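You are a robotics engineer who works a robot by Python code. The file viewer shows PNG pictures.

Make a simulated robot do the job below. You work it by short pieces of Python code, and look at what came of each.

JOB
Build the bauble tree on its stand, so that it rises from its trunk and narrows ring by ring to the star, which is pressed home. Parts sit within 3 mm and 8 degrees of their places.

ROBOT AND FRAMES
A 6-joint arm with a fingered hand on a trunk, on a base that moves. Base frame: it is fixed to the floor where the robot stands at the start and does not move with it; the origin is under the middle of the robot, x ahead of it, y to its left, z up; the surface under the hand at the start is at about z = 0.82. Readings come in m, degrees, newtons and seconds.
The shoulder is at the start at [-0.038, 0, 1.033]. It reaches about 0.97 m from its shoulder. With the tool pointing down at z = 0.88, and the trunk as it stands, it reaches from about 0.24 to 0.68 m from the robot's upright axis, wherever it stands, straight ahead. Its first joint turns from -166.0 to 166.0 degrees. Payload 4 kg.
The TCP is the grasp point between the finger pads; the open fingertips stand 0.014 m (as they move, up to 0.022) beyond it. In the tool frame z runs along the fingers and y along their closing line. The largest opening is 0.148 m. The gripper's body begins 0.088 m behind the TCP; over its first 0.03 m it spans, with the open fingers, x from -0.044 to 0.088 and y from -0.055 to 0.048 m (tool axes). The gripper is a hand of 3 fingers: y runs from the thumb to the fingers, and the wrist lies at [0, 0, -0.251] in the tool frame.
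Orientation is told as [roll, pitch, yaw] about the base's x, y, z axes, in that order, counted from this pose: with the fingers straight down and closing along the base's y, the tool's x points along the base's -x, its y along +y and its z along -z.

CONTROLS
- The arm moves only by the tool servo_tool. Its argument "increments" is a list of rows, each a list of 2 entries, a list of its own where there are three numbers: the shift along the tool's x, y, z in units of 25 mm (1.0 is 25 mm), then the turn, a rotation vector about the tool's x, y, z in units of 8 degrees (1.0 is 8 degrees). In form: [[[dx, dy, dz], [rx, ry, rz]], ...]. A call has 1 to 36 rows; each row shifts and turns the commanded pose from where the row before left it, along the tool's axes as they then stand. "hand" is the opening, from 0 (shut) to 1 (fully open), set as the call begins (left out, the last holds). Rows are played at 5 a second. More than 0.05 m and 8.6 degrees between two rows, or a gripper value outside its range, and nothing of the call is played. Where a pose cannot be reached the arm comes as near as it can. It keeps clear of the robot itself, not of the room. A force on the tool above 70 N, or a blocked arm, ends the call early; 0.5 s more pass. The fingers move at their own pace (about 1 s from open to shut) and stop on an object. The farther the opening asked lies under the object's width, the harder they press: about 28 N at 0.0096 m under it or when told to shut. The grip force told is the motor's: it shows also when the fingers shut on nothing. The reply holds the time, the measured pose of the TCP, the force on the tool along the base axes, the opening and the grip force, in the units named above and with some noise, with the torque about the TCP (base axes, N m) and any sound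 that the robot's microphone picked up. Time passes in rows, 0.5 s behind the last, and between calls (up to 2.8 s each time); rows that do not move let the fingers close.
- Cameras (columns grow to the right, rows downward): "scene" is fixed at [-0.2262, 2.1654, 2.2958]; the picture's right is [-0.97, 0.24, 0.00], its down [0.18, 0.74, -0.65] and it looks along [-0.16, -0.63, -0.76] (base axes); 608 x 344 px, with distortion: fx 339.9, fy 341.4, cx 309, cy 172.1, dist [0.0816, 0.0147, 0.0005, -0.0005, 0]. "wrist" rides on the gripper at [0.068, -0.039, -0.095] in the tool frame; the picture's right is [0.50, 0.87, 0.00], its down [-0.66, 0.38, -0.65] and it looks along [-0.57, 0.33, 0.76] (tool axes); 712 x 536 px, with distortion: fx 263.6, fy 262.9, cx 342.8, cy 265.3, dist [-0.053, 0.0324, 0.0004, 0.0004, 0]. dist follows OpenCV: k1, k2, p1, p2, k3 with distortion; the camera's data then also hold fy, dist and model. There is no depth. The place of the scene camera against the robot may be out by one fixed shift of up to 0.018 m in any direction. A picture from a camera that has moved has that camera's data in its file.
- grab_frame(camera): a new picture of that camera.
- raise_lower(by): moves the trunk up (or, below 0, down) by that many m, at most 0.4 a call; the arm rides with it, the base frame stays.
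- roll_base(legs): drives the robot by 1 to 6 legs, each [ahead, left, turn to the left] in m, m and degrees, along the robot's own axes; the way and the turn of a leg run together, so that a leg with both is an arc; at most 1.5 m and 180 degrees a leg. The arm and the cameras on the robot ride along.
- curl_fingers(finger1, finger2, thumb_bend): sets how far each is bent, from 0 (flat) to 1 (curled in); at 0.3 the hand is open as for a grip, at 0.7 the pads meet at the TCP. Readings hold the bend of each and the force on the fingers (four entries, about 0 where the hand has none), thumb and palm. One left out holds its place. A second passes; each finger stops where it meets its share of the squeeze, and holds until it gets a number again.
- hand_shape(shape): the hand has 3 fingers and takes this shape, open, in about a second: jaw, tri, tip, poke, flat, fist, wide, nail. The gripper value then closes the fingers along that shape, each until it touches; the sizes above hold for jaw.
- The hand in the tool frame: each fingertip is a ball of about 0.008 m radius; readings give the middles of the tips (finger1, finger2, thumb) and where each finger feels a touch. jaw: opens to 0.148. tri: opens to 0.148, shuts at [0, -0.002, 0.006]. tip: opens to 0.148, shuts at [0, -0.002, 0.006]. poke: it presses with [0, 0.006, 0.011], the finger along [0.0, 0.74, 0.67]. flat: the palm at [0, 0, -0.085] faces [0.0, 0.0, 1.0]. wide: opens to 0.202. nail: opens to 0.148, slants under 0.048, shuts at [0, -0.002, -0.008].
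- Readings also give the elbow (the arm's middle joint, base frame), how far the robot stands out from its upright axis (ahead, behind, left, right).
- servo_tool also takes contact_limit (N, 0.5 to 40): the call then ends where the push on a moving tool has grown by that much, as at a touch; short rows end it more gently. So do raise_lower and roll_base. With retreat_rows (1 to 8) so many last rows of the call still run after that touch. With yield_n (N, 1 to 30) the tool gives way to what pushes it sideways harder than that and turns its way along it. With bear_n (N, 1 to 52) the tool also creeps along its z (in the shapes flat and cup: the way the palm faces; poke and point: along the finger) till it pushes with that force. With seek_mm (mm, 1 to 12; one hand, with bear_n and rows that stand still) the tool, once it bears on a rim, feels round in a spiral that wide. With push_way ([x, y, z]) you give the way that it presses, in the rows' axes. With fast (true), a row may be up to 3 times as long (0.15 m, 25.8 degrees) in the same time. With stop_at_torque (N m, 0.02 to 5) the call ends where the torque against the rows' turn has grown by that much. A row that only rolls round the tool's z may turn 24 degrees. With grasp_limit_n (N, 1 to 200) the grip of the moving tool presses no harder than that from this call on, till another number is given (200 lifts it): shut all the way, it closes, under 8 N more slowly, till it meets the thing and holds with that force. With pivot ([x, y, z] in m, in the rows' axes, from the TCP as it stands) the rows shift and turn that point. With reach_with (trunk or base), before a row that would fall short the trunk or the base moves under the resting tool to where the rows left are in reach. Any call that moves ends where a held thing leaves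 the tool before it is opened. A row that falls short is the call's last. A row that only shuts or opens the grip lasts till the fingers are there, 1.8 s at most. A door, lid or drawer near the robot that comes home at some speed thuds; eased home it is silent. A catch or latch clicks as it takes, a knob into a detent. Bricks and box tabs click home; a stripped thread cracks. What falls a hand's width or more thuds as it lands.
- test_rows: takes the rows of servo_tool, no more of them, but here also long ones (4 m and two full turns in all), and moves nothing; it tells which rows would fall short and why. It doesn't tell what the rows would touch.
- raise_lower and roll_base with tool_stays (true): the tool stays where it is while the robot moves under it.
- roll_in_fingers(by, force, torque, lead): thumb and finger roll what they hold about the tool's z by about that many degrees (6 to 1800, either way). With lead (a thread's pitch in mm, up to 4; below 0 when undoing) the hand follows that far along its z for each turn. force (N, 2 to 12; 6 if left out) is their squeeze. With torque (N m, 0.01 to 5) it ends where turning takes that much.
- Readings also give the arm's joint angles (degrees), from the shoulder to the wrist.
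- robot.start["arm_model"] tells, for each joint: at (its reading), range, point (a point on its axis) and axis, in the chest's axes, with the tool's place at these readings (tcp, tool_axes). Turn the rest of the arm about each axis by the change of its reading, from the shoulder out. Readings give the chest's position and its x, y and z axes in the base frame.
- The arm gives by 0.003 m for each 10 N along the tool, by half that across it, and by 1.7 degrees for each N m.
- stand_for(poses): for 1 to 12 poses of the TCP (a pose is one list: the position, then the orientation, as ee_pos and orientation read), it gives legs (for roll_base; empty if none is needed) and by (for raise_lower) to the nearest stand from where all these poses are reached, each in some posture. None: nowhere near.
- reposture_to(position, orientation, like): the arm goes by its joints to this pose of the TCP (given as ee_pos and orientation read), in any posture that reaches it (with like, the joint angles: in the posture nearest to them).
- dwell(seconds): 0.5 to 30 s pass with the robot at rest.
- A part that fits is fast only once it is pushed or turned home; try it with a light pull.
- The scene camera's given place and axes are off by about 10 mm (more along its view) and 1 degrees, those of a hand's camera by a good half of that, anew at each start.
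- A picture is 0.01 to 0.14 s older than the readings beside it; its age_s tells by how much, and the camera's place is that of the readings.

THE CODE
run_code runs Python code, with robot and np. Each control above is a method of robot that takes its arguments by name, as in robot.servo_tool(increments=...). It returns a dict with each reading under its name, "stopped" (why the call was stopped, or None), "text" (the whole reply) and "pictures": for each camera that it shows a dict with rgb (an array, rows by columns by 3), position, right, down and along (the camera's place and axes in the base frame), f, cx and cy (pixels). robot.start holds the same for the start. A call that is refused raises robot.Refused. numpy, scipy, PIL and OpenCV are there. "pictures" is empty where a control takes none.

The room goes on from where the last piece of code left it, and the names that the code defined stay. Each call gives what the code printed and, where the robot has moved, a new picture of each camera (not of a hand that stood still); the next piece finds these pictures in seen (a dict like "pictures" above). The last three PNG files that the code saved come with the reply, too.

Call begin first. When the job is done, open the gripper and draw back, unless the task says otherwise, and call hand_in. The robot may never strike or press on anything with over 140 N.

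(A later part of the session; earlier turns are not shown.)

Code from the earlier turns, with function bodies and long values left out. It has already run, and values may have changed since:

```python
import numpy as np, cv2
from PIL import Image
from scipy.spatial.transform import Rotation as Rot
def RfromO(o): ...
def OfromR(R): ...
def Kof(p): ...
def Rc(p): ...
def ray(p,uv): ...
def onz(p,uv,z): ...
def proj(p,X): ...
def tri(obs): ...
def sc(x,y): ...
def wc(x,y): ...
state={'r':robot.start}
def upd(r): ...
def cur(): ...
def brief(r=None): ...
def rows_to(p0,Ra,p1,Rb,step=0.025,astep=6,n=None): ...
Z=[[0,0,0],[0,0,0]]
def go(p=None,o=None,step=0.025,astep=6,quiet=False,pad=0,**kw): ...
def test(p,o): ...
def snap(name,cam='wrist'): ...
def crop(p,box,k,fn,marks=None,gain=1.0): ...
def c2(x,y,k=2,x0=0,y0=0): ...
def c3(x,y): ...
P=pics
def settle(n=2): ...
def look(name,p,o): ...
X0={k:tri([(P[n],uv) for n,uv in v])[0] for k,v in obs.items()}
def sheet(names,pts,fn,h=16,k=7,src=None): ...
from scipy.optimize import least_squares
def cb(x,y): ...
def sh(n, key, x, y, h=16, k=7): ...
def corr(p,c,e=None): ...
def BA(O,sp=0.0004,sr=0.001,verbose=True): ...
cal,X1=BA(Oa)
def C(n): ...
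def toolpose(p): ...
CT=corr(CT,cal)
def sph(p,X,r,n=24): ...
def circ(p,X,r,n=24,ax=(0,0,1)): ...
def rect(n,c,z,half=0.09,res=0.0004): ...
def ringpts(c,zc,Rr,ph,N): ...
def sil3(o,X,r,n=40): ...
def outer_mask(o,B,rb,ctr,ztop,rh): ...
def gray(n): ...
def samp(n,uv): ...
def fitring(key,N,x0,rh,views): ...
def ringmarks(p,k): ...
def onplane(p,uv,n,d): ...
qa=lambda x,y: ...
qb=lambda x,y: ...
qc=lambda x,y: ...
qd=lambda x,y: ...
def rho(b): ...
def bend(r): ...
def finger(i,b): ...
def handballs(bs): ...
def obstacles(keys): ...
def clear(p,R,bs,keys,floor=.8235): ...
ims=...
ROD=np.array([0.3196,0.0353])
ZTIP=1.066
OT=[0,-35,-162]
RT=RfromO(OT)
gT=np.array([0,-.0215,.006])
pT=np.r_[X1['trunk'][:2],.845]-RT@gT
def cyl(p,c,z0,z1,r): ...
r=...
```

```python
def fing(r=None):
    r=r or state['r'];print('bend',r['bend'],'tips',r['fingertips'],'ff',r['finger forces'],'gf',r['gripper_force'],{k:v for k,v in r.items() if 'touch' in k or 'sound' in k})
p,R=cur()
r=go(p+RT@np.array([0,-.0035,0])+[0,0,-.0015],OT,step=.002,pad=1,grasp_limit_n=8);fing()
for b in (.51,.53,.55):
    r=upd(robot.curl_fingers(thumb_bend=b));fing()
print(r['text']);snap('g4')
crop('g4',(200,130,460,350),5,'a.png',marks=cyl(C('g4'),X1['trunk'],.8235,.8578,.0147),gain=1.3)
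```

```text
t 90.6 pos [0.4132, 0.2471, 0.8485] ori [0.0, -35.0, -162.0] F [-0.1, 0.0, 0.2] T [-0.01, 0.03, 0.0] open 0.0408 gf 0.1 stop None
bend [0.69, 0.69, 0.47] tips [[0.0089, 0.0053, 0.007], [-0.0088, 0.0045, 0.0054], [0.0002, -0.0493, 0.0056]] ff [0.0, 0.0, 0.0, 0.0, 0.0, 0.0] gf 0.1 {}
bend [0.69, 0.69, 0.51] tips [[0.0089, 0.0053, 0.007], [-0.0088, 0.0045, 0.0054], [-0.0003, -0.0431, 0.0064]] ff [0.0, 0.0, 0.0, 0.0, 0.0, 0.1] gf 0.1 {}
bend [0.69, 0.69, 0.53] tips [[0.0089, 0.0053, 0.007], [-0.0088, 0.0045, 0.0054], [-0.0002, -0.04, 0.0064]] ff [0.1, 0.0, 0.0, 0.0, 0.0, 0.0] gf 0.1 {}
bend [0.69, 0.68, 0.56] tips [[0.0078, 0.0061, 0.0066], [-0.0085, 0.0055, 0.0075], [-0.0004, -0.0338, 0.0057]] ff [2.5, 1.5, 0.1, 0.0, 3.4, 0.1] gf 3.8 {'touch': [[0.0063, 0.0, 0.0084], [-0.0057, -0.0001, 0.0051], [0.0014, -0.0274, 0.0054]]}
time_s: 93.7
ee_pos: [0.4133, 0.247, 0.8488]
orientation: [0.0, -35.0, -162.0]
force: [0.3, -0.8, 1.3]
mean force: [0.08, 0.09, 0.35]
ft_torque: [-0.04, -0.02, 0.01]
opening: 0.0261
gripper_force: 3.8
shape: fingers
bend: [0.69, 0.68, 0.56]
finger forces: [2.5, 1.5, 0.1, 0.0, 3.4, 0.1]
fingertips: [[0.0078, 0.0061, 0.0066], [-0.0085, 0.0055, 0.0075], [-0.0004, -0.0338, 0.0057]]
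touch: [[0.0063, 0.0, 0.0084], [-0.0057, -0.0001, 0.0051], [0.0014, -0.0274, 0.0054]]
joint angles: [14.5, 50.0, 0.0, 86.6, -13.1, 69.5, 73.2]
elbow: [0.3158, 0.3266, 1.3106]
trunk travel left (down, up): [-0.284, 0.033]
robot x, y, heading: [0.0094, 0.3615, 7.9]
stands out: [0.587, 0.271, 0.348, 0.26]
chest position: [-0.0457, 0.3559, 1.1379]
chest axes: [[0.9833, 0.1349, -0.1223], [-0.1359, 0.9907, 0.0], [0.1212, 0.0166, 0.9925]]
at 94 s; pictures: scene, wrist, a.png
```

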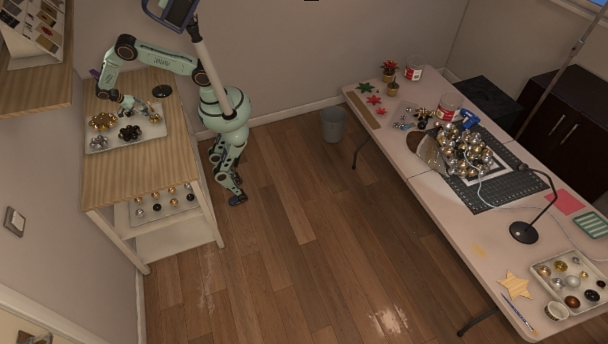

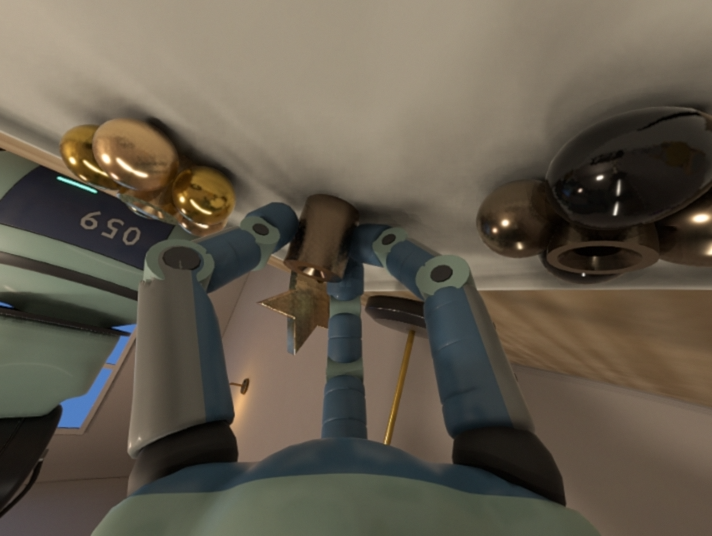

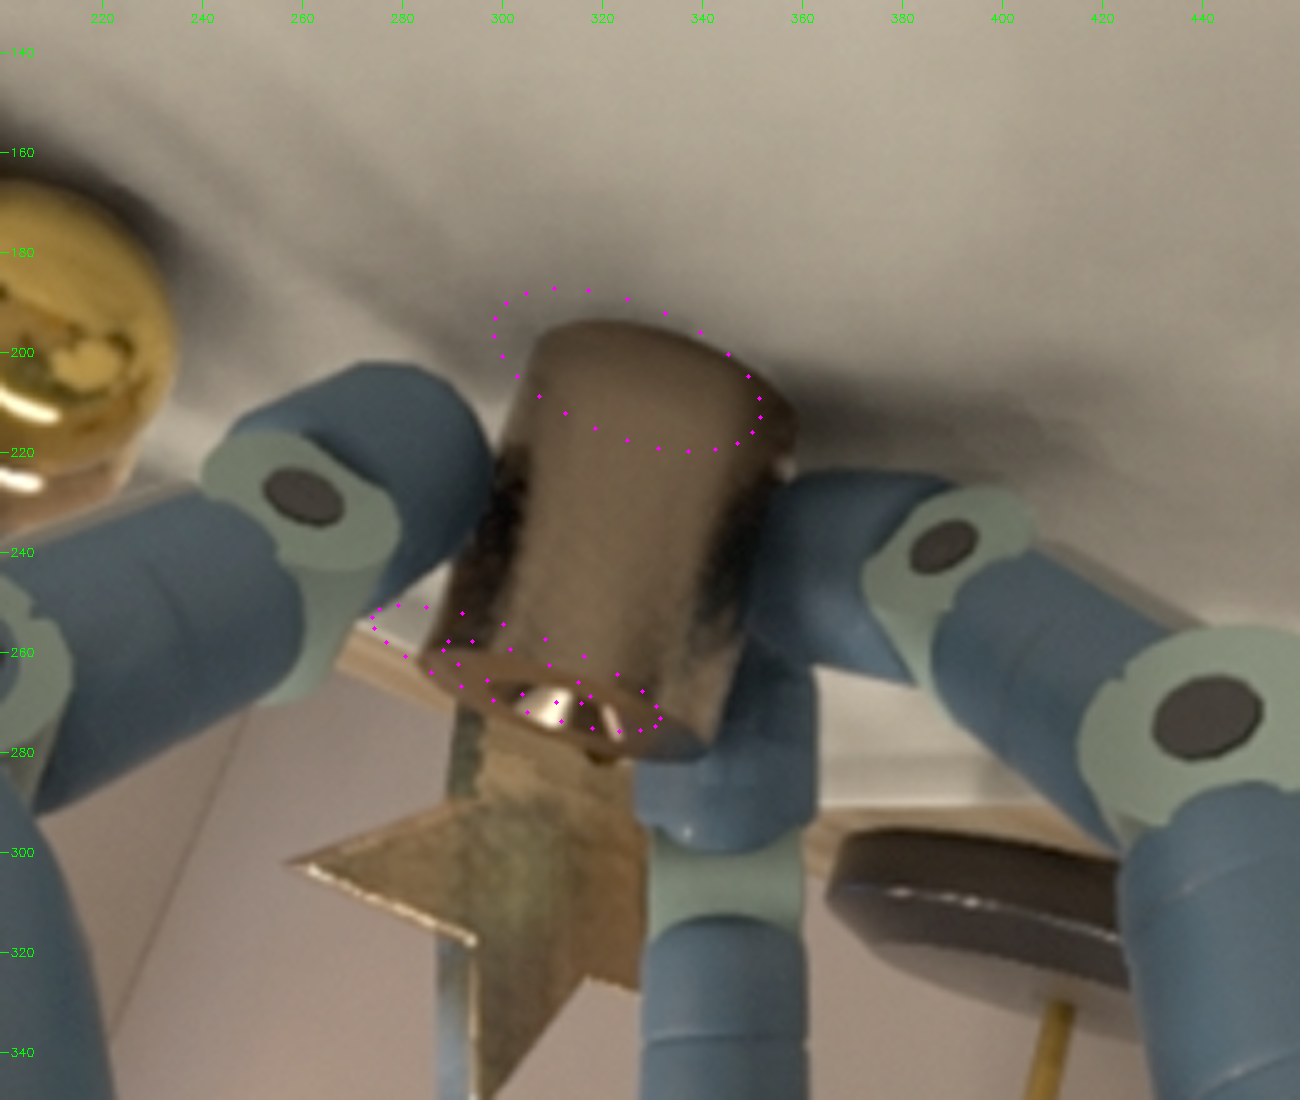

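```python
r=upd(robot.curl_fingers(thumb_bend=.575));fing()
p,R=cur()
go(p+[0,0,.02],OT,step=.005);fing();snap('g5')
go(p+[0.01,0,.11],OT,step=.012,pad=1);fing();snap('g6')
up=RT.T@np.array([0,0,1.])
def cylT(c,ax,h0,h1,r,p=None):
    p=p or CT;return np.vstack([circ(p,c+ax*h0,r,ax=ax),circ(p,c+ax*h1,r,ax=ax),circ(p,c+ax*h1,.0075,12,ax=ax)])
gT=np.array([0,-.0135,.006])
a=crop('g5',(260,170,390,300),6,None,marks=cylT(gT,up,-.0203,.014,.015),gain=1.3);b=crop('g6',(260,170,390,300),6,None,marks=cylT(gT,up,-.0203,.014,.015),gain=1.3)
Image.fromarray(np.hstack([a,b])).save('a.png')
```

```text
bend [0.67, 0.68, 0.57] tips [[0.0099, 0.0066, 0.007], [-0.01, 0.0072, 0.0071], [0.0011, -0.0326, 0.006]] ff [2.7, 2.2, 0.0, 0.1, 5.1, 0.1] gf 4.8 {'touch': [[0.0072, 0.0016, 0.0081], [-0.0077, 0.0009, 0.0048], [0.0012, -0.0274, 0.0062]]}
t 95.8 pos [0.4129, 0.2482, 0.8691] ori [0.0, -35.0, -162.0] F [0.2, -0.6, -0.8] T [0.01, 0.03, 0.02] open 0.0256 gf 5.1 stop None
bend [0.67, 0.68, 0.57] tips [[0.0099, 0.0066, 0.007], [-0.01, 0.0072, 0.0071], [0.0011, -0.0326, 0.006]] ff [2.7, 2.2, 0.0, 0.0, 4.8, 0.0] gf 5.1 {'touch': [[0.0091, 0.0005, 0.0078], [-0.0083, 0.0011, 0.0045], [0.001, -0.026, 0.0067]]}
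t 97.8 pos [0.4214, 0.246, 0.9584] ori [0.0, -34.8, -162.1] F [0.6, -0.1, 0.2] T [-0.01, -0.01, -0.01] open 0.0256 gf 4.9 stop None
bend [0.67, 0.68, 0.57] tips [[0.0099, 0.0066, 0.007], [-0.01, 0.0072, 0.0071], [0.0011, -0.0326, 0.006]] ff [2.7, 2.2, 0.0, 0.1, 4.7, 0.1] gf 4.9 {'touch': [[0.0089, 0.0006, 0.0084], [-0.0076, 0.0011, 0.0052], [0.0009, -0.0256, 0.0056]]}
at 98 s; pictures: scene, wrist, a.png
```

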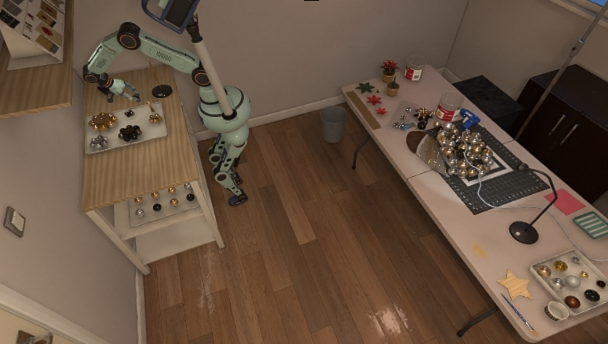

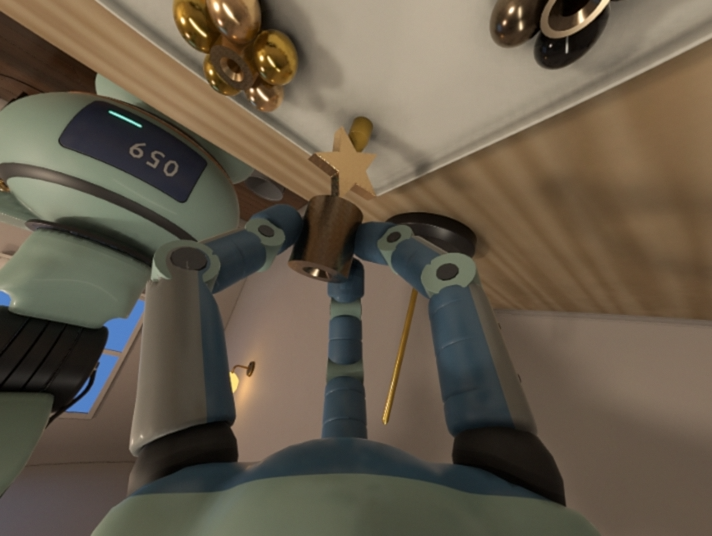

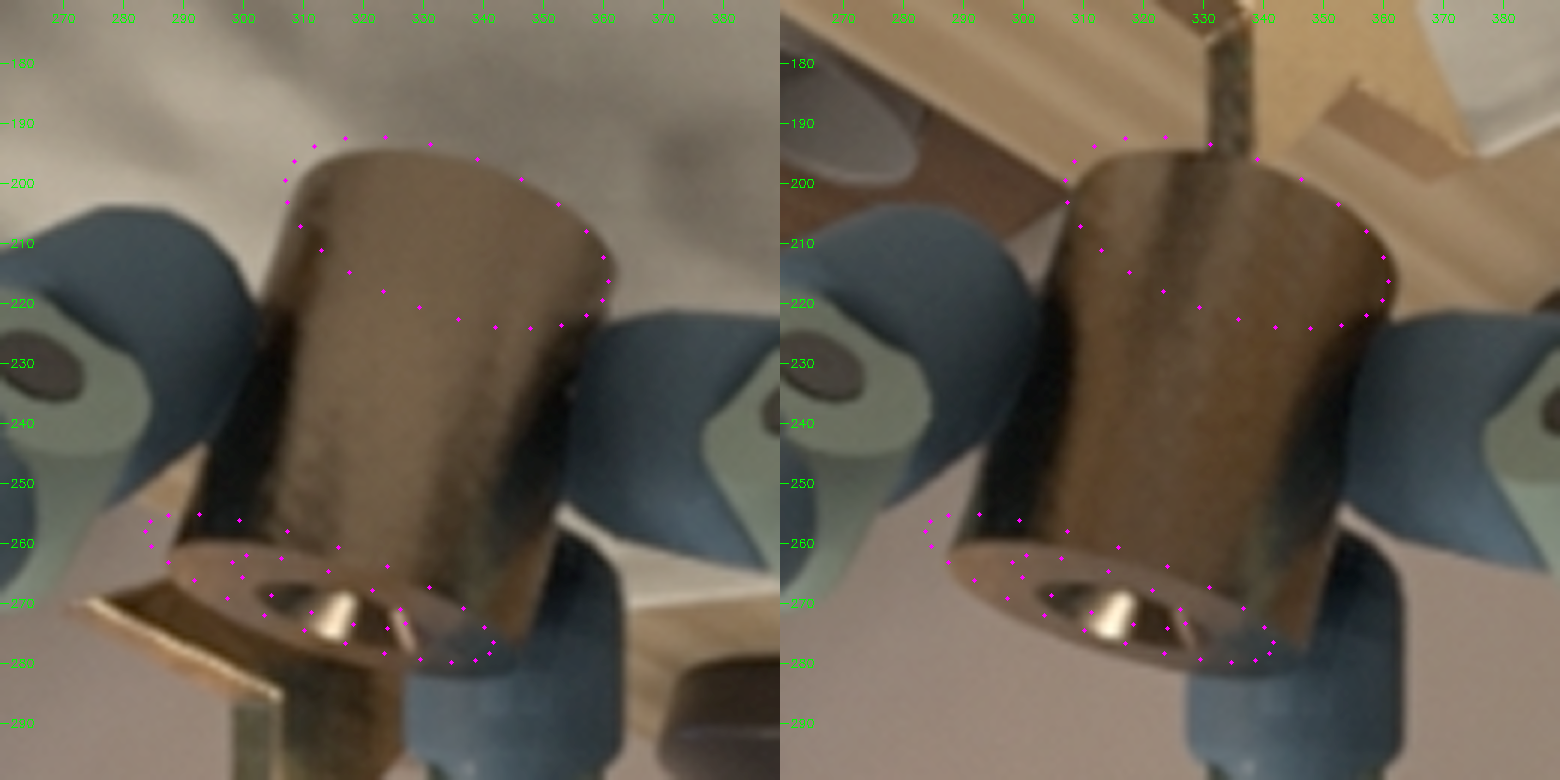

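```python
def axfrom(a0,d):
    e1=np.cross(a0,[0,1,0.]);e1/=np.linalg.norm(e1);e2=np.cross(a0,e1);a=a0+d[0]*e1+d[1]*e2;return a/np.linalg.norm(a)
def dcirc(p,uv,c,ax,r):
    m=circ(p,c,r,n=180,ax=ax);out=[]
    for q in uv:
        i=np.argmin(np.linalg.norm(m-q,axis=1));t=m[(i+1)%180]-m[i-1];t/=np.linalg.norm(t);out.append(t[0]*(q-m[i])[1]-t[1]*(q-m[i])[0])
    return np.array(out)
def dsil(p,uv,c,ax,r):
    out=[]
    for q in uv:
        d=ray(p,q);n=np.cross(d,ax);n/=np.linalg.norm(n);out.append((abs((c-p['position'])@n)-r)/np.linalg.norm(c-p['position'])*263)
    return np.array(out)
def edgefit(n,curves,x0,sig,iters=4,w=(4,3,2,1.5)):
    # curves(x)-> (N,2) points and (N,2) unit normals in the image
    x=np.array(x0,float);sig=np.array(sig)
    for it in range(iters):
        m,nr=curves(x);ts=np.arange(-w[it],w[it]+.01,.1)
        g=np.array([np.linalg.norm(samp(n,m+nr*(t+.7))-samp(n,m+nr*(t-.7)),axis=0) for t in ts])
        i=g.argmax(0);ok=(i>0)&(i<len(ts)-1)&(g.max(0)>4);tg=m+nr*ts[i][:,None]
        s=least_squares(lambda y:np.r_[(((curves(x+y*sig)[0]-tg)*nr).sum(1))[ok]/.3,(x+y*sig-x0)/sig],np.zeros(len(x)),loss='cauchy')
        x=x+s.x*sig
    cov=np.linalg.inv(s.jac.T@s.jac)
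    return x,np.sqrt(np.diag(cov))*sig,tg[ok],np.median(np.abs(s.fun[:ok.sum()]))*.3
def normals(m,closed=True):
    t=(np.roll(m,-1,0)-np.roll(m,1,0)) if closed else np.gradient(m,axis=0);t/=np.linalg.norm(t,axis=1)[:,None];return np.c_[-t[:,1],t[:,0]]
def cylcurves(p,c,ax,h0,h1,r,arc=80):
    v=p['position']-c;v=v-ax*(v@ax);L=np.linalg.norm(v);v/=L;w=np.cross(ax,v);a0=np.arccos(r/L)
    def pts(h,a,rr=r): return proj(p,c+np.outer(h,ax)+rr*(np.outer(np.cos(a),v)+np.outer(np.sin(a),w)))
    cs=[(pts(np.full(36,h1),np.linspace(0,2*np.pi,36,endpoint=False)),True),(pts(np.full(20,h0),np.radians(np.linspace(-arc,arc,20))),False)]
    for s in(1,-1): cs.append((pts(np.linspace(h0,h1,16)[1:-1],np.full(14,s*a0)),False))
    return np.vstack([m for m,_ in cs]),np.vstack([normals(m,c_) for m,c_ in cs])
# size from the pictures on the tray
for n in('g1','g2','g3'):
    x,sd,tg,e=edgefit(n,lambda x:cylcurves(C(n),np.r_[x[:2],x[2]],np.array([0,0,1.]),-x[3],0,x[4]),[*X1['trunk'],.0343,.015],[.001,.001,.001,.002,.002]);print(n,x.round(4),(sd*1000).round(2),e)
def fittrunk(n,x0,H=.035,r=.015):
    x,sd,tg,e=edgefit(n,lambda x:cylcurves(CT,x[:3],axfrom(up,x[3:5]),-H/2,H/2,r),x0,[.001,.002,.002,.06,.06]);ax=axfrom(up,x[3:5])
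    print(n,x.round(4),sd.round(4),e,'axis in world',(P[n]['tcp'][1]@ax).round(3));return x,ax,tg
xT,axT,tg=fittrunk('g6',[.0015,-.012,.008,0,-.04]);fittrunk('g5',xT)
crop('g6',(260,170,390,300),8,'a.png',marks=cylT(xT[:3],axT,-.0175,.0175,.015),gain=1.3)
```

```text
g1 [0.4042 0.2641 0.8579 0.0355 0.0149] [0.71 0.38 0.76 0.27 0.11] 0.20427494301158663
g2 [0.4038 0.2643 0.8587 0.0355 0.0148] [1.77 0.92 1.08 0.57 0.24] 0.18420865010487694
g3 [0.4041 0.2632 0.8588 0.0355 0.0149] [1.1  0.58 0.32 0.36 0.15] 0.18437961407995387
g6 [ 0.0018 -0.0118  0.0075  0.032  -0.0392] [0.0001 0.0001 0.0001 0.0029 0.003 ] 0.12895766079462054 axis in world [ 0.039 -0.029  0.999]
g5 [ 0.002  -0.0118  0.0071  0.0275 -0.0312] [0.0001 0.0001 0.0002 0.0032 0.0031] 0.1633250366484896 axis in world [ 0.036 -0.021  0.999]
at 98 s; pictures: a.png
```

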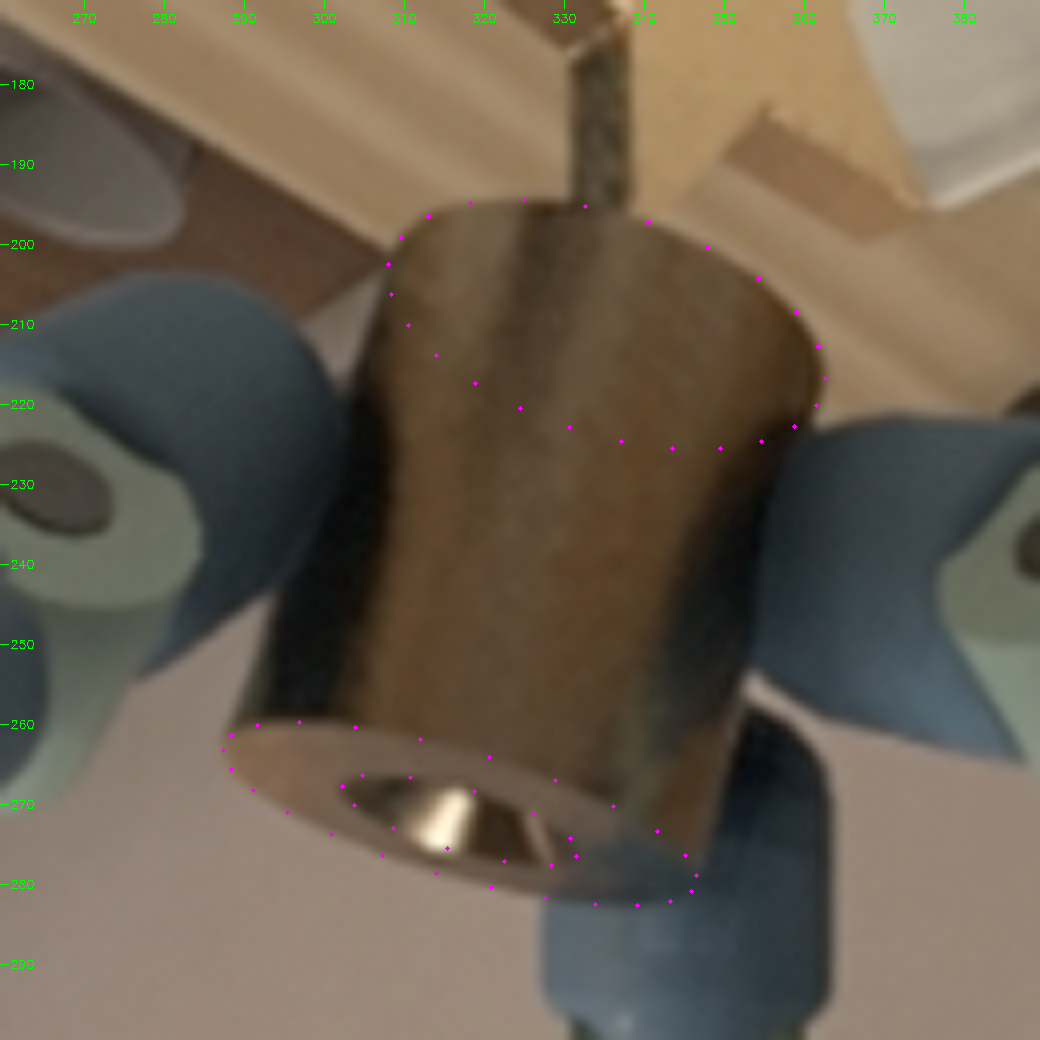

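```python
def upright(ax,yaw,base=None):
    # tool rotation near [.,.,yaw] that makes tool-frame axis ax vertical
    R=RfromO([base[0],base[1],yaw]);a=R@ax;v=np.cross(a,[0,0,1.]);s=np.linalg.norm(v)
    return (Rot.from_rotvec(v/s*np.arcsin(s)).as_matrix() if s>1e-9 else np.eye(3))@R
RI=upright(axT,-130,OT);bot=xT[:3]-axT*.0177
def pose_for(R,ptool,Xw): return np.array(Xw)-R@ptool
go([0.32,0.20,1.0],RI,step=.015,astep=4)
go([0.31,0.17,1.125],RI,step=.015);print(state['r']['joint angles'],state['r']['elbow'])
look('h1',pose_for(RI,bot,[*ROD,ZTIP+.015]),RI);fing()
print(test(pose_for(RI,bot,[*ROD,.841]),RI))
xT,axT,tg=fittrunk('h1',xT)
def rodmarks(p,z0=.84,z1=None,xy=None):
    xy=ROD if xy is None else xy;z1=z1 or ZTIP-.006;v=p['position'][:2]-xy;v/=np.linalg.norm(v);w=np.array([-v[1],v[0]])*.0035
    zs=np.arange(z1,z0,-.005);m=np.vstack([np.c_[np.tile(xy+s*w,(len(zs),1)),zs] for s in(1,-1)]+[[[*xy,ZTIP]]])
    m=m[((m-p['position'])@p['along'])/np.linalg.norm(m-p['position'],axis=1)>.55];return proj(p,m)
crop('h1',(260,60,440,300),5,'a.png',marks=np.vstack([cylT(xT[:3],axT,-.0175,.0175,.015),rodmarks(C('h1'))]),gain=1.3)
```

```text
t 100.0 pos [0.3216, 0.1991, 1.0015] ori [2.6, -33.4, -131.6] F [0.8, -0.1, 1.0] T [-0.03, 0.01, 0.0] open 0.0254 gf 4.7 stop None
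t 102.3 pos [0.3092, 0.172, 1.1243] ori [2.7, -33.0, -131.4] F [0.9, 1.3, -0.3] T [0.0, 0.04, -0.02] open 0.0254 gf 4.5 stop None
[19.9, 4.1, 0.0, 113.2, -28.9, 73.1, 41.1] [0.091, 0.3506, 1.4936]
h1 [0.3297, 0.0295, 1.1066] [2.6, -33.1, -131.4] [36.8, 15.5, 0.0, 101.5, -31.7, 65.9, 27.1]
bend [0.67, 0.68, 0.58] tips [[0.0113, 0.0072, 0.0066], [-0.01, 0.0072, 0.0071], [0.0011, -0.0326, 0.006]] ff [2.8, 2.0, 0.0, 0.1, 4.5, 0.0] gf 3.9 {'touch': [[0.0085, 0.0008, 0.0084], [-0.0067, 0.0012, 0.0049], [0.0019, -0.0258, 0.0048]]}
every row is in reach
fingertips at the last pose, as now bent (base frame): [[0.34, 0.029, 0.854], [0.328, 0.016, 0.866], [0.304, 0.048, 0.859]]
h1 [ 0.0021 -0.0116  0.0073  0.045  -0.0341] [0.0001 0.0001 0.0002 0.004  0.0034] 0.20002721835070547 axis in world [0.005 0.012 1.   ]
at 104 s; pictures: scene, wrist, a.png
```

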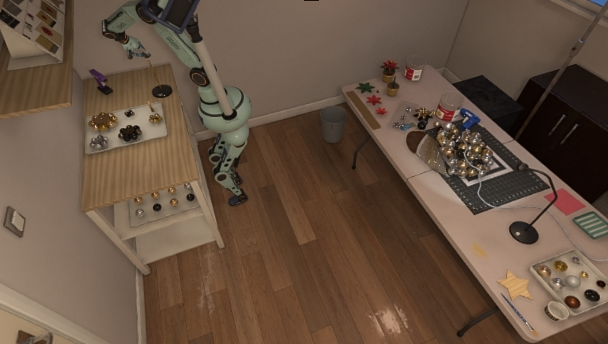

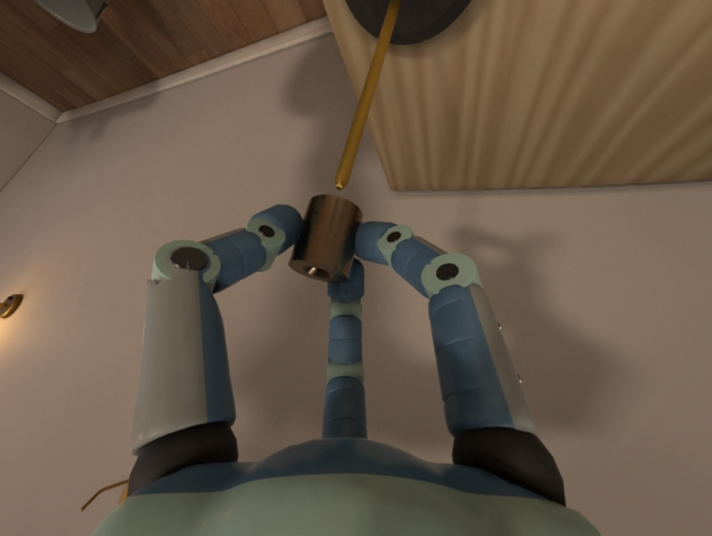

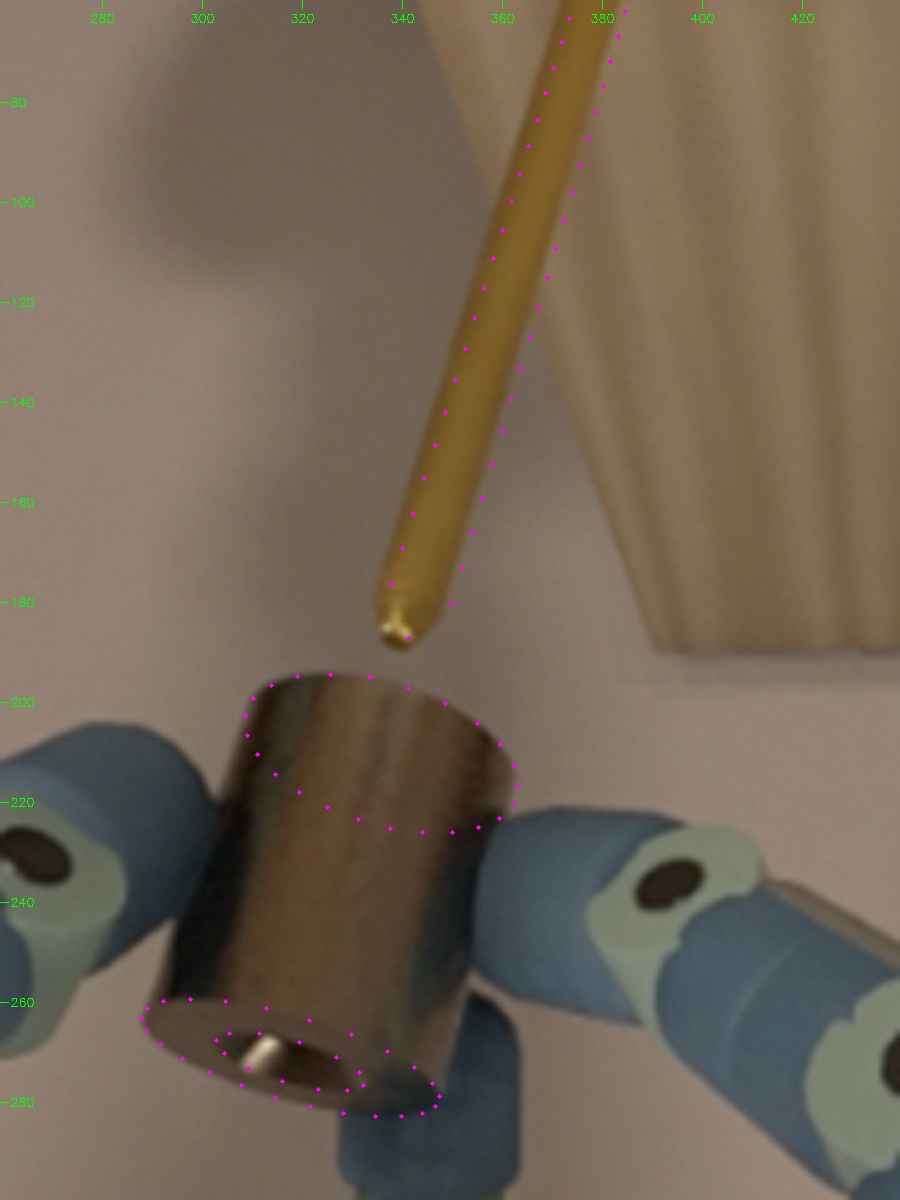

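```python
def inimg(p,X):
    d=X-p['position'];ok=(d@p['along'])/np.linalg.norm(d,axis=1)>.55
    m=proj(p,X);return ok&(m[:,0]>4)&(m[:,0]<708)&(m[:,1]>4)&(m[:,1]<532)
def c3d(c,r,n=60): 
    t=np.linspace(0,2*np.pi,n,endpoint=False);return np.c_[c[0]+r*np.cos(t),c[1]+r*np.sin(t),np.full(n,c[2])]
for n in('t1','t2','t3'):
    p=C(n)
    def cv_(x):
        m=proj(p,c3d([x[0],x[1],.8405],x[2]));return m,normals(m)
    print(n,edgefit(n,cv_,[*ROD,.05],[.002,.002,.004],w=(5,3,2,1.5))[0].round(4))
    def cv_(x):
        m=proj(p,c3d([x[0],x[1],x[3]],x[2]));return m,normals(m)
    print(n,edgefit(n,cv_,[*ROD,.064,.828],[.0004,.0004,.004,.006],w=(5,3,2,1.5))[0].round(4))
def rodcurves(p,xy,zs,base=None,r=.0035):
    v=p['position'][:2]-xy;v/=np.linalg.norm(v);w=np.array([-v[1],v[0]])*r
    ms=[proj(p,np.c_[np.tile(xy+s*w,(len(zs),1)),zs]) for s in(1,-1)];ns=[normals(m,False) for m in ms]
    for (z,rr,mask) in base or []:
        m=proj(p,c3d([*xy,z],rr));ms.append(m[mask]);ns.append(normals(m)[mask])
    return np.vstack(ms),np.vstack(ns)
def locate(n,z0,z1,usebase=(),xy0=None):
    p=C(n);xy0=ROD if xy0 is None else xy0;zs=np.linspace(z0,z1,25);zs=zs[inimg(p,np.c_[np.tile(xy0,(25,1)),zs])]
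    base=[(z,rr,inimg(p,c3d([*xy0,z],rr))) for z,rr in usebase]
    x,sd,tg,e=edgefit(n,lambda x:rodcurves(p,x,zs,base),xy0,[.0015,.0015]);print(n,'rod',x.round(4),'d',((x-ROD)*1000).round(1),(sd*1000).round(2),round(e,2));return x,tg
def toworld(n,pt):
    p,R=toolpose(P[n]);return p+R@pt
```

```text
t1 [0.3188 0.0361 0.0505]
t1 [0.3195 0.0352 0.0658 0.8284]
t2 [0.3199 0.0355 0.0504]
t2 [0.3194 0.0354 0.066  0.8283]
t3 [0.3187 0.0349 0.0503]
t3 [0.3195 0.0354 0.066  0.8265]
at 104 s; pictures: none, as the robot has not moved
```

```python
BASE=((.8405,.0504),(.828,.066))
xy,tg=locate('h1',.9,1.055,BASE)
bot=xT[:3]-axT*.0177;bw=toworld('h1',bot);print(bw,(xy-bw[:2])*1000)
print('tip ray',onz(C('h1'),(339.3,187),ZTIP))
def rel(d,R=None,**kw):
    p,Ra=cur();return go(p+np.array(d),Ra if R is None else R,**kw)
rel(np.r_[xy-bw[:2],-.008],step=.004,pad=2);snap('h2')
xT,axT,tg=fittrunk('h2',xT);xy,tg=locate('h2',.9,1.045,BASE);bw=toworld('h2',xT[:3]-axT*.0177);print(bw,(xy-bw[:2])*1000)
crop('h2',(260,0,480,300),4,'a.png',marks=np.vstack([cylT(xT[:3],axT,-.0175,.0175,.015),tg]),gain=1.3)
```

```text
h1 rod [0.3175 0.0351] d [-2.1 -0.2] [0.08 0.11] 0.28
[0.31992138 0.03361531 1.08039368] [-2.40701825  1.47296383]
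tip ray [0.31852865 0.03533582 1.066     ]
t 105.4 pos [0.3292, 0.03, 1.0986] ori [2.6, -33.1, -131.4] F [0.2, -0.1, 0.3] T [-0.02, 0.01, -0.02] open 0.0253 gf 4.6 stop None
h2 [ 0.0022 -0.0116  0.0072  0.0455 -0.0349] [0.0001 0.0001 0.0002 0.0036 0.0034] 0.17714876769510124 axis in world [0.006 0.012 1.   ]
h2 rod [0.3182 0.0334] d [-1.4 -1.9] [0.07 0.09] 0.2
[0.31889826 0.03413359 1.07234855] [-0.65384732 -0.75128142]
at 105 s; pictures: scene, wrist, a.png
```

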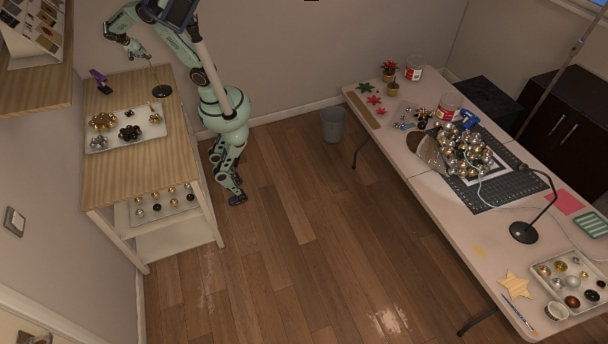

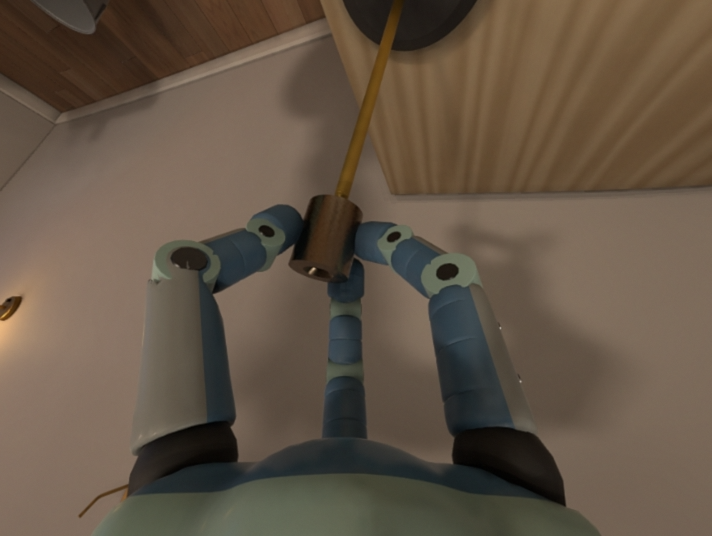

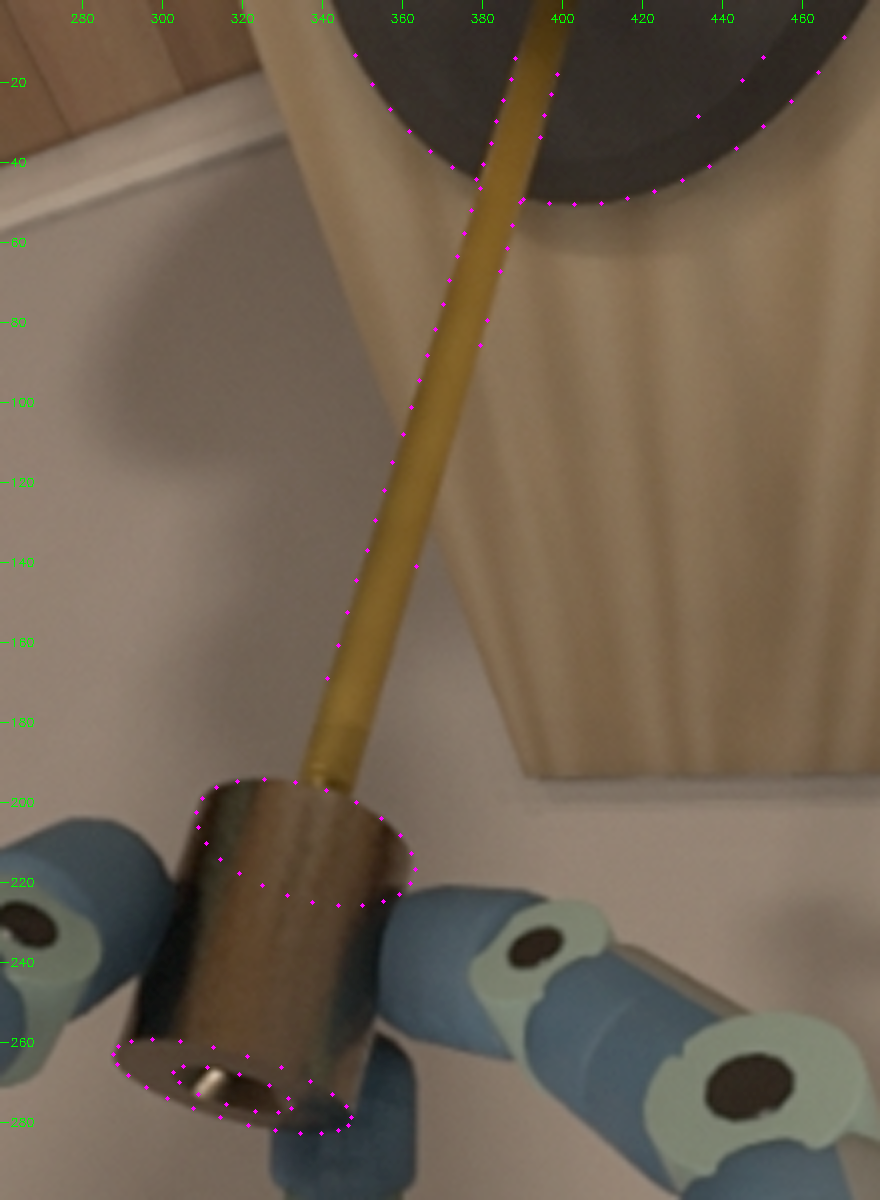

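```python
def down(dz,d=(0,0),step=.003,lim=2.5,pad=3):
    p,Ra=cur();r=go(p+np.r_[d,-dz],Ra,step=step,contact_limit=lim,pad=pad,quiet=True)
    print('z',r['ee_pos'],r['orientation'],'F',r['force'],'mean',r.get('mean force'),'stop',r['stopped'],'ff',r['finger forces']);return r
r=down(.016,(-.0003,-.0003),step=.002)
if not r['stopped']: r=down(.03)
snap('h3');xT,axT,tg=fittrunk('h3',xT);xy,tg=locate('h3',.9,1.005,BASE);bw=toworld('h3',xT[:3]-axT*.0177);print(bw,(xy-bw[:2])*1000)
crop('h3',(240,40,480,340),4,'a.png',marks=np.vstack([cylT(xT[:3],axT,-.0175,.0175,.015),tg]),gain=1.3)
```

```text
z [0.3291, 0.0308, 1.0823] [2.6, -33.1, -131.5] F [0.9, -1.0, 0.2] mean [2.22, -0.59, 0.43] stop stopped in row 12: the force on the tool changed by as much as was asked; the commanded pose now lies on the row's line, as far along as the tool got ff [4.2, 0.1, 0.0, 0.0, 3.1, 0.1]
h3 [ 0.0034 -0.0137  0.0073  0.0976  0.079 ] [0.0001 0.0001 0.0002 0.0066 0.0049] 0.26686362125572705 axis in world [-0.047  0.124  0.991]
h3 rod [0.3199 0.0347] d [ 0.3 -0.6] [0.07 0.09] 0.17
[0.32071155 0.03465751 1.05613229] [-0.80683912  0.05834694]
at 108 s; pictures: scene, wrist, a.png
```

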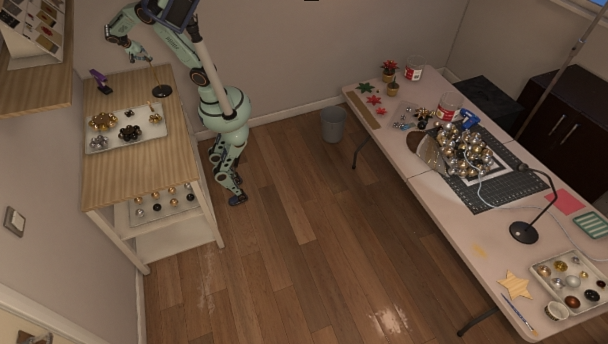

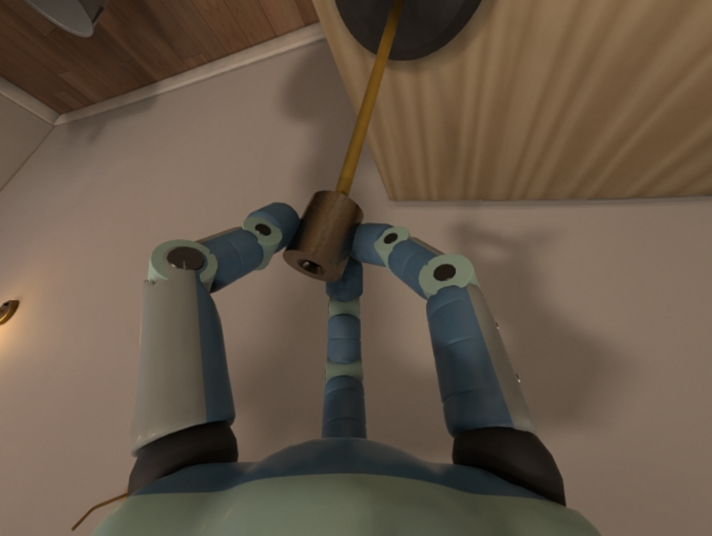

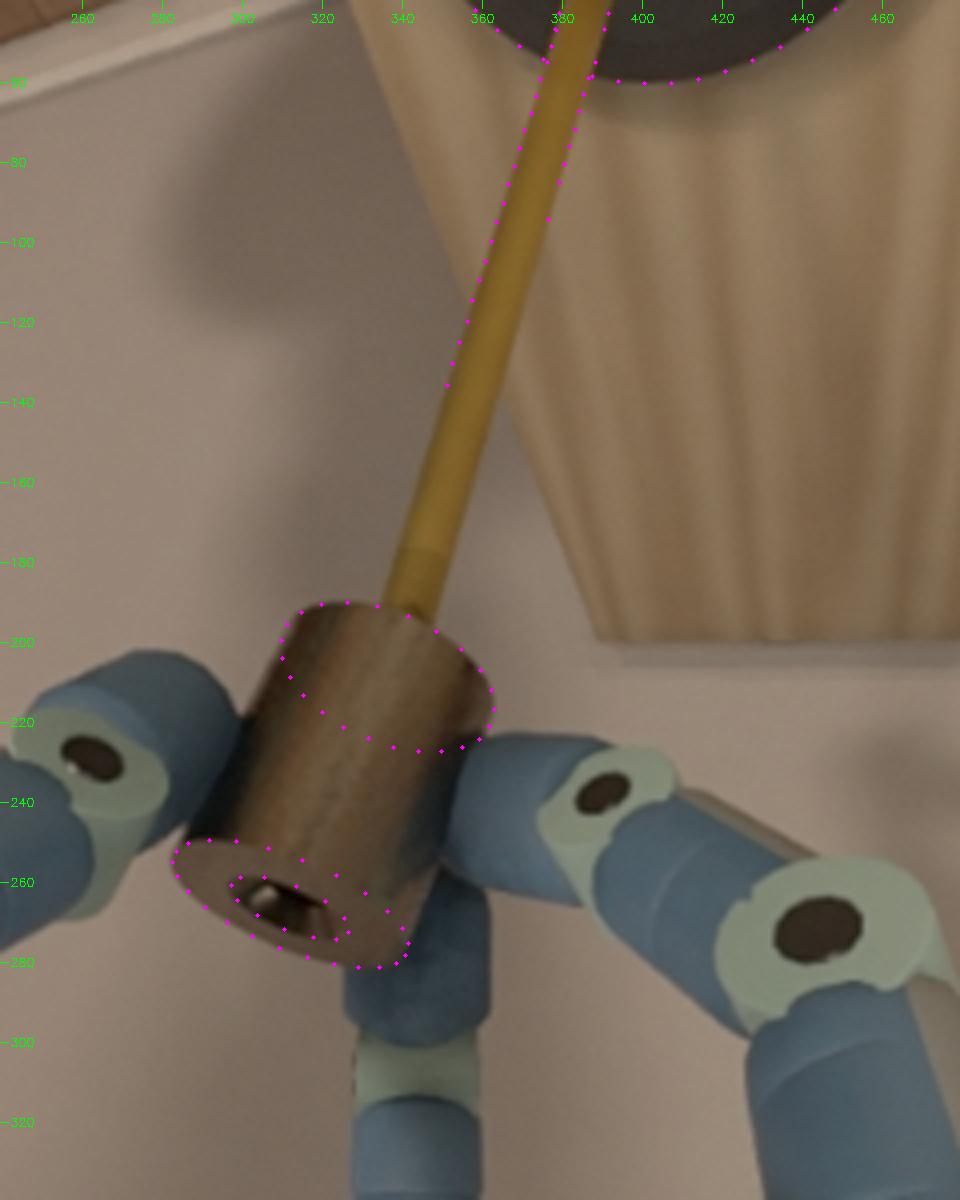

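```python
print(state['r']['text'])
r=upd(robot.dwell(seconds=2));print(r['text'])
snap('h4');xT,axT,tg=fittrunk('h4',xT);xy,tg=locate('h4',.9,1.035,BASE);bw=toworld('h4',xT[:3]-axT*.0177);print(bw,(xy-bw[:2])*1000)
for n in('h1','h2','h3','h4'):
    p,R=P[n]['tcp'];print(n,p,toolpose(P[n])[0].round(4),OfromR(toolpose(P[n])[1]).round(2))
```

```text
time_s: 108.3
ee_pos: [0.3291, 0.0308, 1.0823]
orientation: [2.6, -33.1, -131.5]
force: [0.9, -1.0, 0.2]
mean force: [2.22, -0.59, 0.43]
ft_torque: [0.01, -0.04, -0.02]
opening: 0.0259
gripper_force: 3.2
shape: fingers
bend: [0.68, 0.69, 0.57]
finger forces: [4.2, 0.1, 0.0, 0.0, 3.1, 0.1]
fingertips: [[0.0091, 0.006, 0.0059], [-0.0082, 0.0052, 0.006], [-0.0004, -0.034, 0.0063]]
touch: [[0.009, 0.0, 0.0079], -, [0.0009, -0.0276, 0.0053]]
joint angles: [36.5, 16.8, 0.0, 103.9, -32.6, 62.8, 29.5]
elbow: [0.1532, 0.2943, 1.4631]
joints allow a turn about the tool's z of: [140.0, -200.0]
trunk travel left (down, up): [-0.284, 0.033]
robot x, y, heading: [0.0094, 0.3615, 7.9]
stands out: [0.43, 0.271, 0.347, 0.409]
chest position: [-0.0456, 0.3558, 1.1379]
chest axes: [[0.9833, 0.1349, -0.1225], [-0.1359, 0.9907, 0.0001], [0.1213, 0.0166, 0.9925]]
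stopped in row 12: the force on the tool changed by as much as was asked; the commanded pose now lies on the row's line, as far along as the tool got
time_s: 110.3
ee_pos: [0.3288, 0.0309, 1.0823]
orientation: [2.6, -33.1, -131.4]
force: [-1.0, 0.1, -0.2]
mean force: [0.21, -0.01, -0.1]
ft_torque: [0.01, 0.02, 0.05]
opening: 0.0248
gripper_force: 5.6
shape: fingers
bend: [0.68, 0.68, 0.57]
finger forces: [5.0, 0.2, 0.0, 0.0, 5.3, 0.0]
fingertips: [[0.0091, 0.0075, 0.0072], [-0.0093, 0.0056, 0.0073], [0.0005, -0.0321, 0.006]]
touch: [[0.0094, 0.001, 0.0083], [-0.0047, -0.0005, 0.005], [0.0013, -0.0261, 0.0052]]
joint angles: [36.5, 16.8, 0.0, 103.9, -32.6, 62.9, 29.5]
elbow: [0.1503, 0.2958, 1.4664]
trunk travel left (down, up): [-0.284, 0.033]
robot x, y, heading: [0.0094, 0.3615, 7.9]
stands out: [0.43, 0.271, 0.348, 0.409]
chest position: [-0.0457, 0.3559, 1.1379]
chest axes: [[0.9833, 0.1349, -0.1223], [-0.1359, 0.9907, 0.0], [0.1212, 0.0166, 0.9925]]
h4 [ 0.0036 -0.0124  0.0074  0.0759  0.0428] [0.0001 0.0001 0.0002 0.0036 0.0035] 0.17046938534393627 axis in world [-0.034  0.085  0.996]
h4 rod [0.3199 0.0346] d [ 0.3 -0.7] [0.08 0.12] 0.26
[0.32117269 0.03480927 1.05587314] [-1.25278372 -0.17449868]
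h1 [0.3297 0.0295 1.1066] [0.3301 0.0283 1.1058] [   2.65  -33.05 -131.53]
h2 [0.3292 0.03   1.0986] [0.329  0.0288 1.0977] [   2.85  -33.11 -131.51]
h3 [0.3291 0.0308 1.0823] [0.3308 0.0292 1.0822] [   2.65  -32.99 -131.37]
h4 [0.3288 0.0309 1.0823] [0.3305 0.0293 1.0822] [   2.62  -33.   -131.35]
at 110 s; pictures: scene, wrist
```

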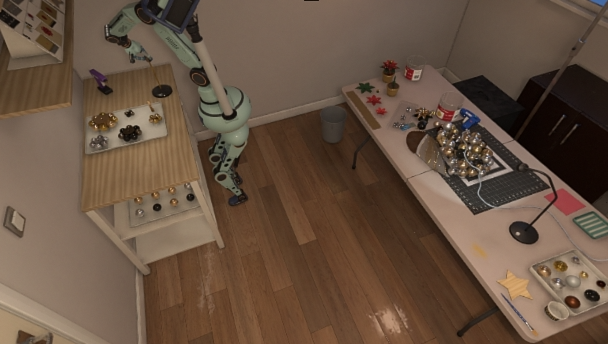

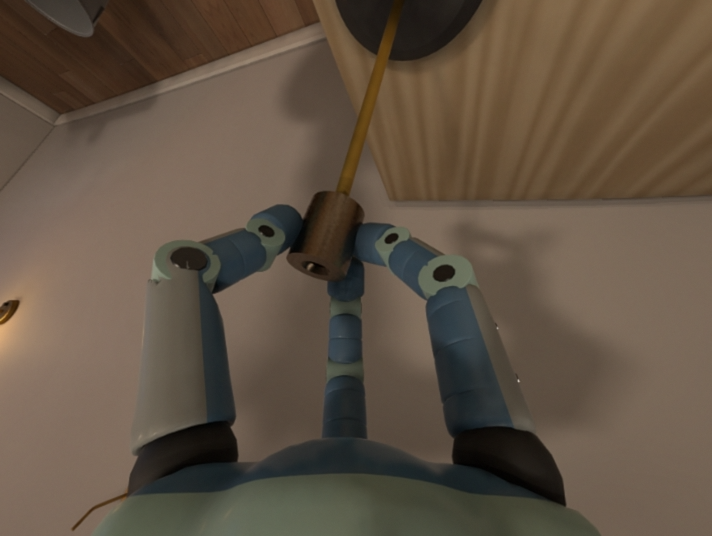

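```python
r=down(.008,(-.0005,-.001),step=.001,lim=3)
snap('h5');xT,axT,tg=fittrunk('h5',xT);xy,tg=locate('h5',.9,1.025,BASE);print(toworld('h5',xT[:3]),toworld('h5',xT[:3]-axT*.0177))
if not r['stopped']:
    r=down(.022,step=.002,lim=3)
    snap('h6');xT,axT,tg=fittrunk('h6',xT);xy,tg=locate('h6',.9,1.005,BASE);print(toworld('h6',xT[:3]),toworld('h6',xT[:3]-axT*.0177))
```

```text
z [0.3275, 0.0299, 1.0747] [2.6, -33.1, -131.4] F [1.4, 0.4, 0.4] mean [0.24, 0.24, -0.05] stop None ff [5.4, 0.6, 0.0, 0.0, 4.8, 0.1]
h5 [ 0.0038 -0.012   0.0073  0.0586  0.0388] [0.0001 0.0001 0.0002 0.0033 0.0033] 0.17300549175743316 axis in world [-0.042  0.069  0.997]
h5 rod [0.3181 0.0343] d [-1.5 -1. ] [0.07 0.1 ] 0.17
[0.31869326 0.03573427 1.06533529] [0.31949262 0.03449727 1.04769607]
z [0.3268, 0.0298, 1.0532] [2.7, -33.1, -131.5] F [2.1, -0.7, -0.1] mean [2.05, -1.19, 0.57] stop None ff [3.6, 1.6, 0.1, 0.0, 2.4, 0.0]
h6 [ 0.0036 -0.0125  0.0052  0.0426 -0.0318] [0.0001 0.0001 0.0002 0.0034 0.0034] 0.2769551314851041 axis in world [0.    0.013 1.   ]
h6 rod [0.3179 0.0351] d [-1.7 -0.2] [0.08 0.11] 0.36
[0.31888286 0.03792512 1.04611771] [0.31888279 0.03769672 1.02842013]
at 117 s; pictures: scene, wrist
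```

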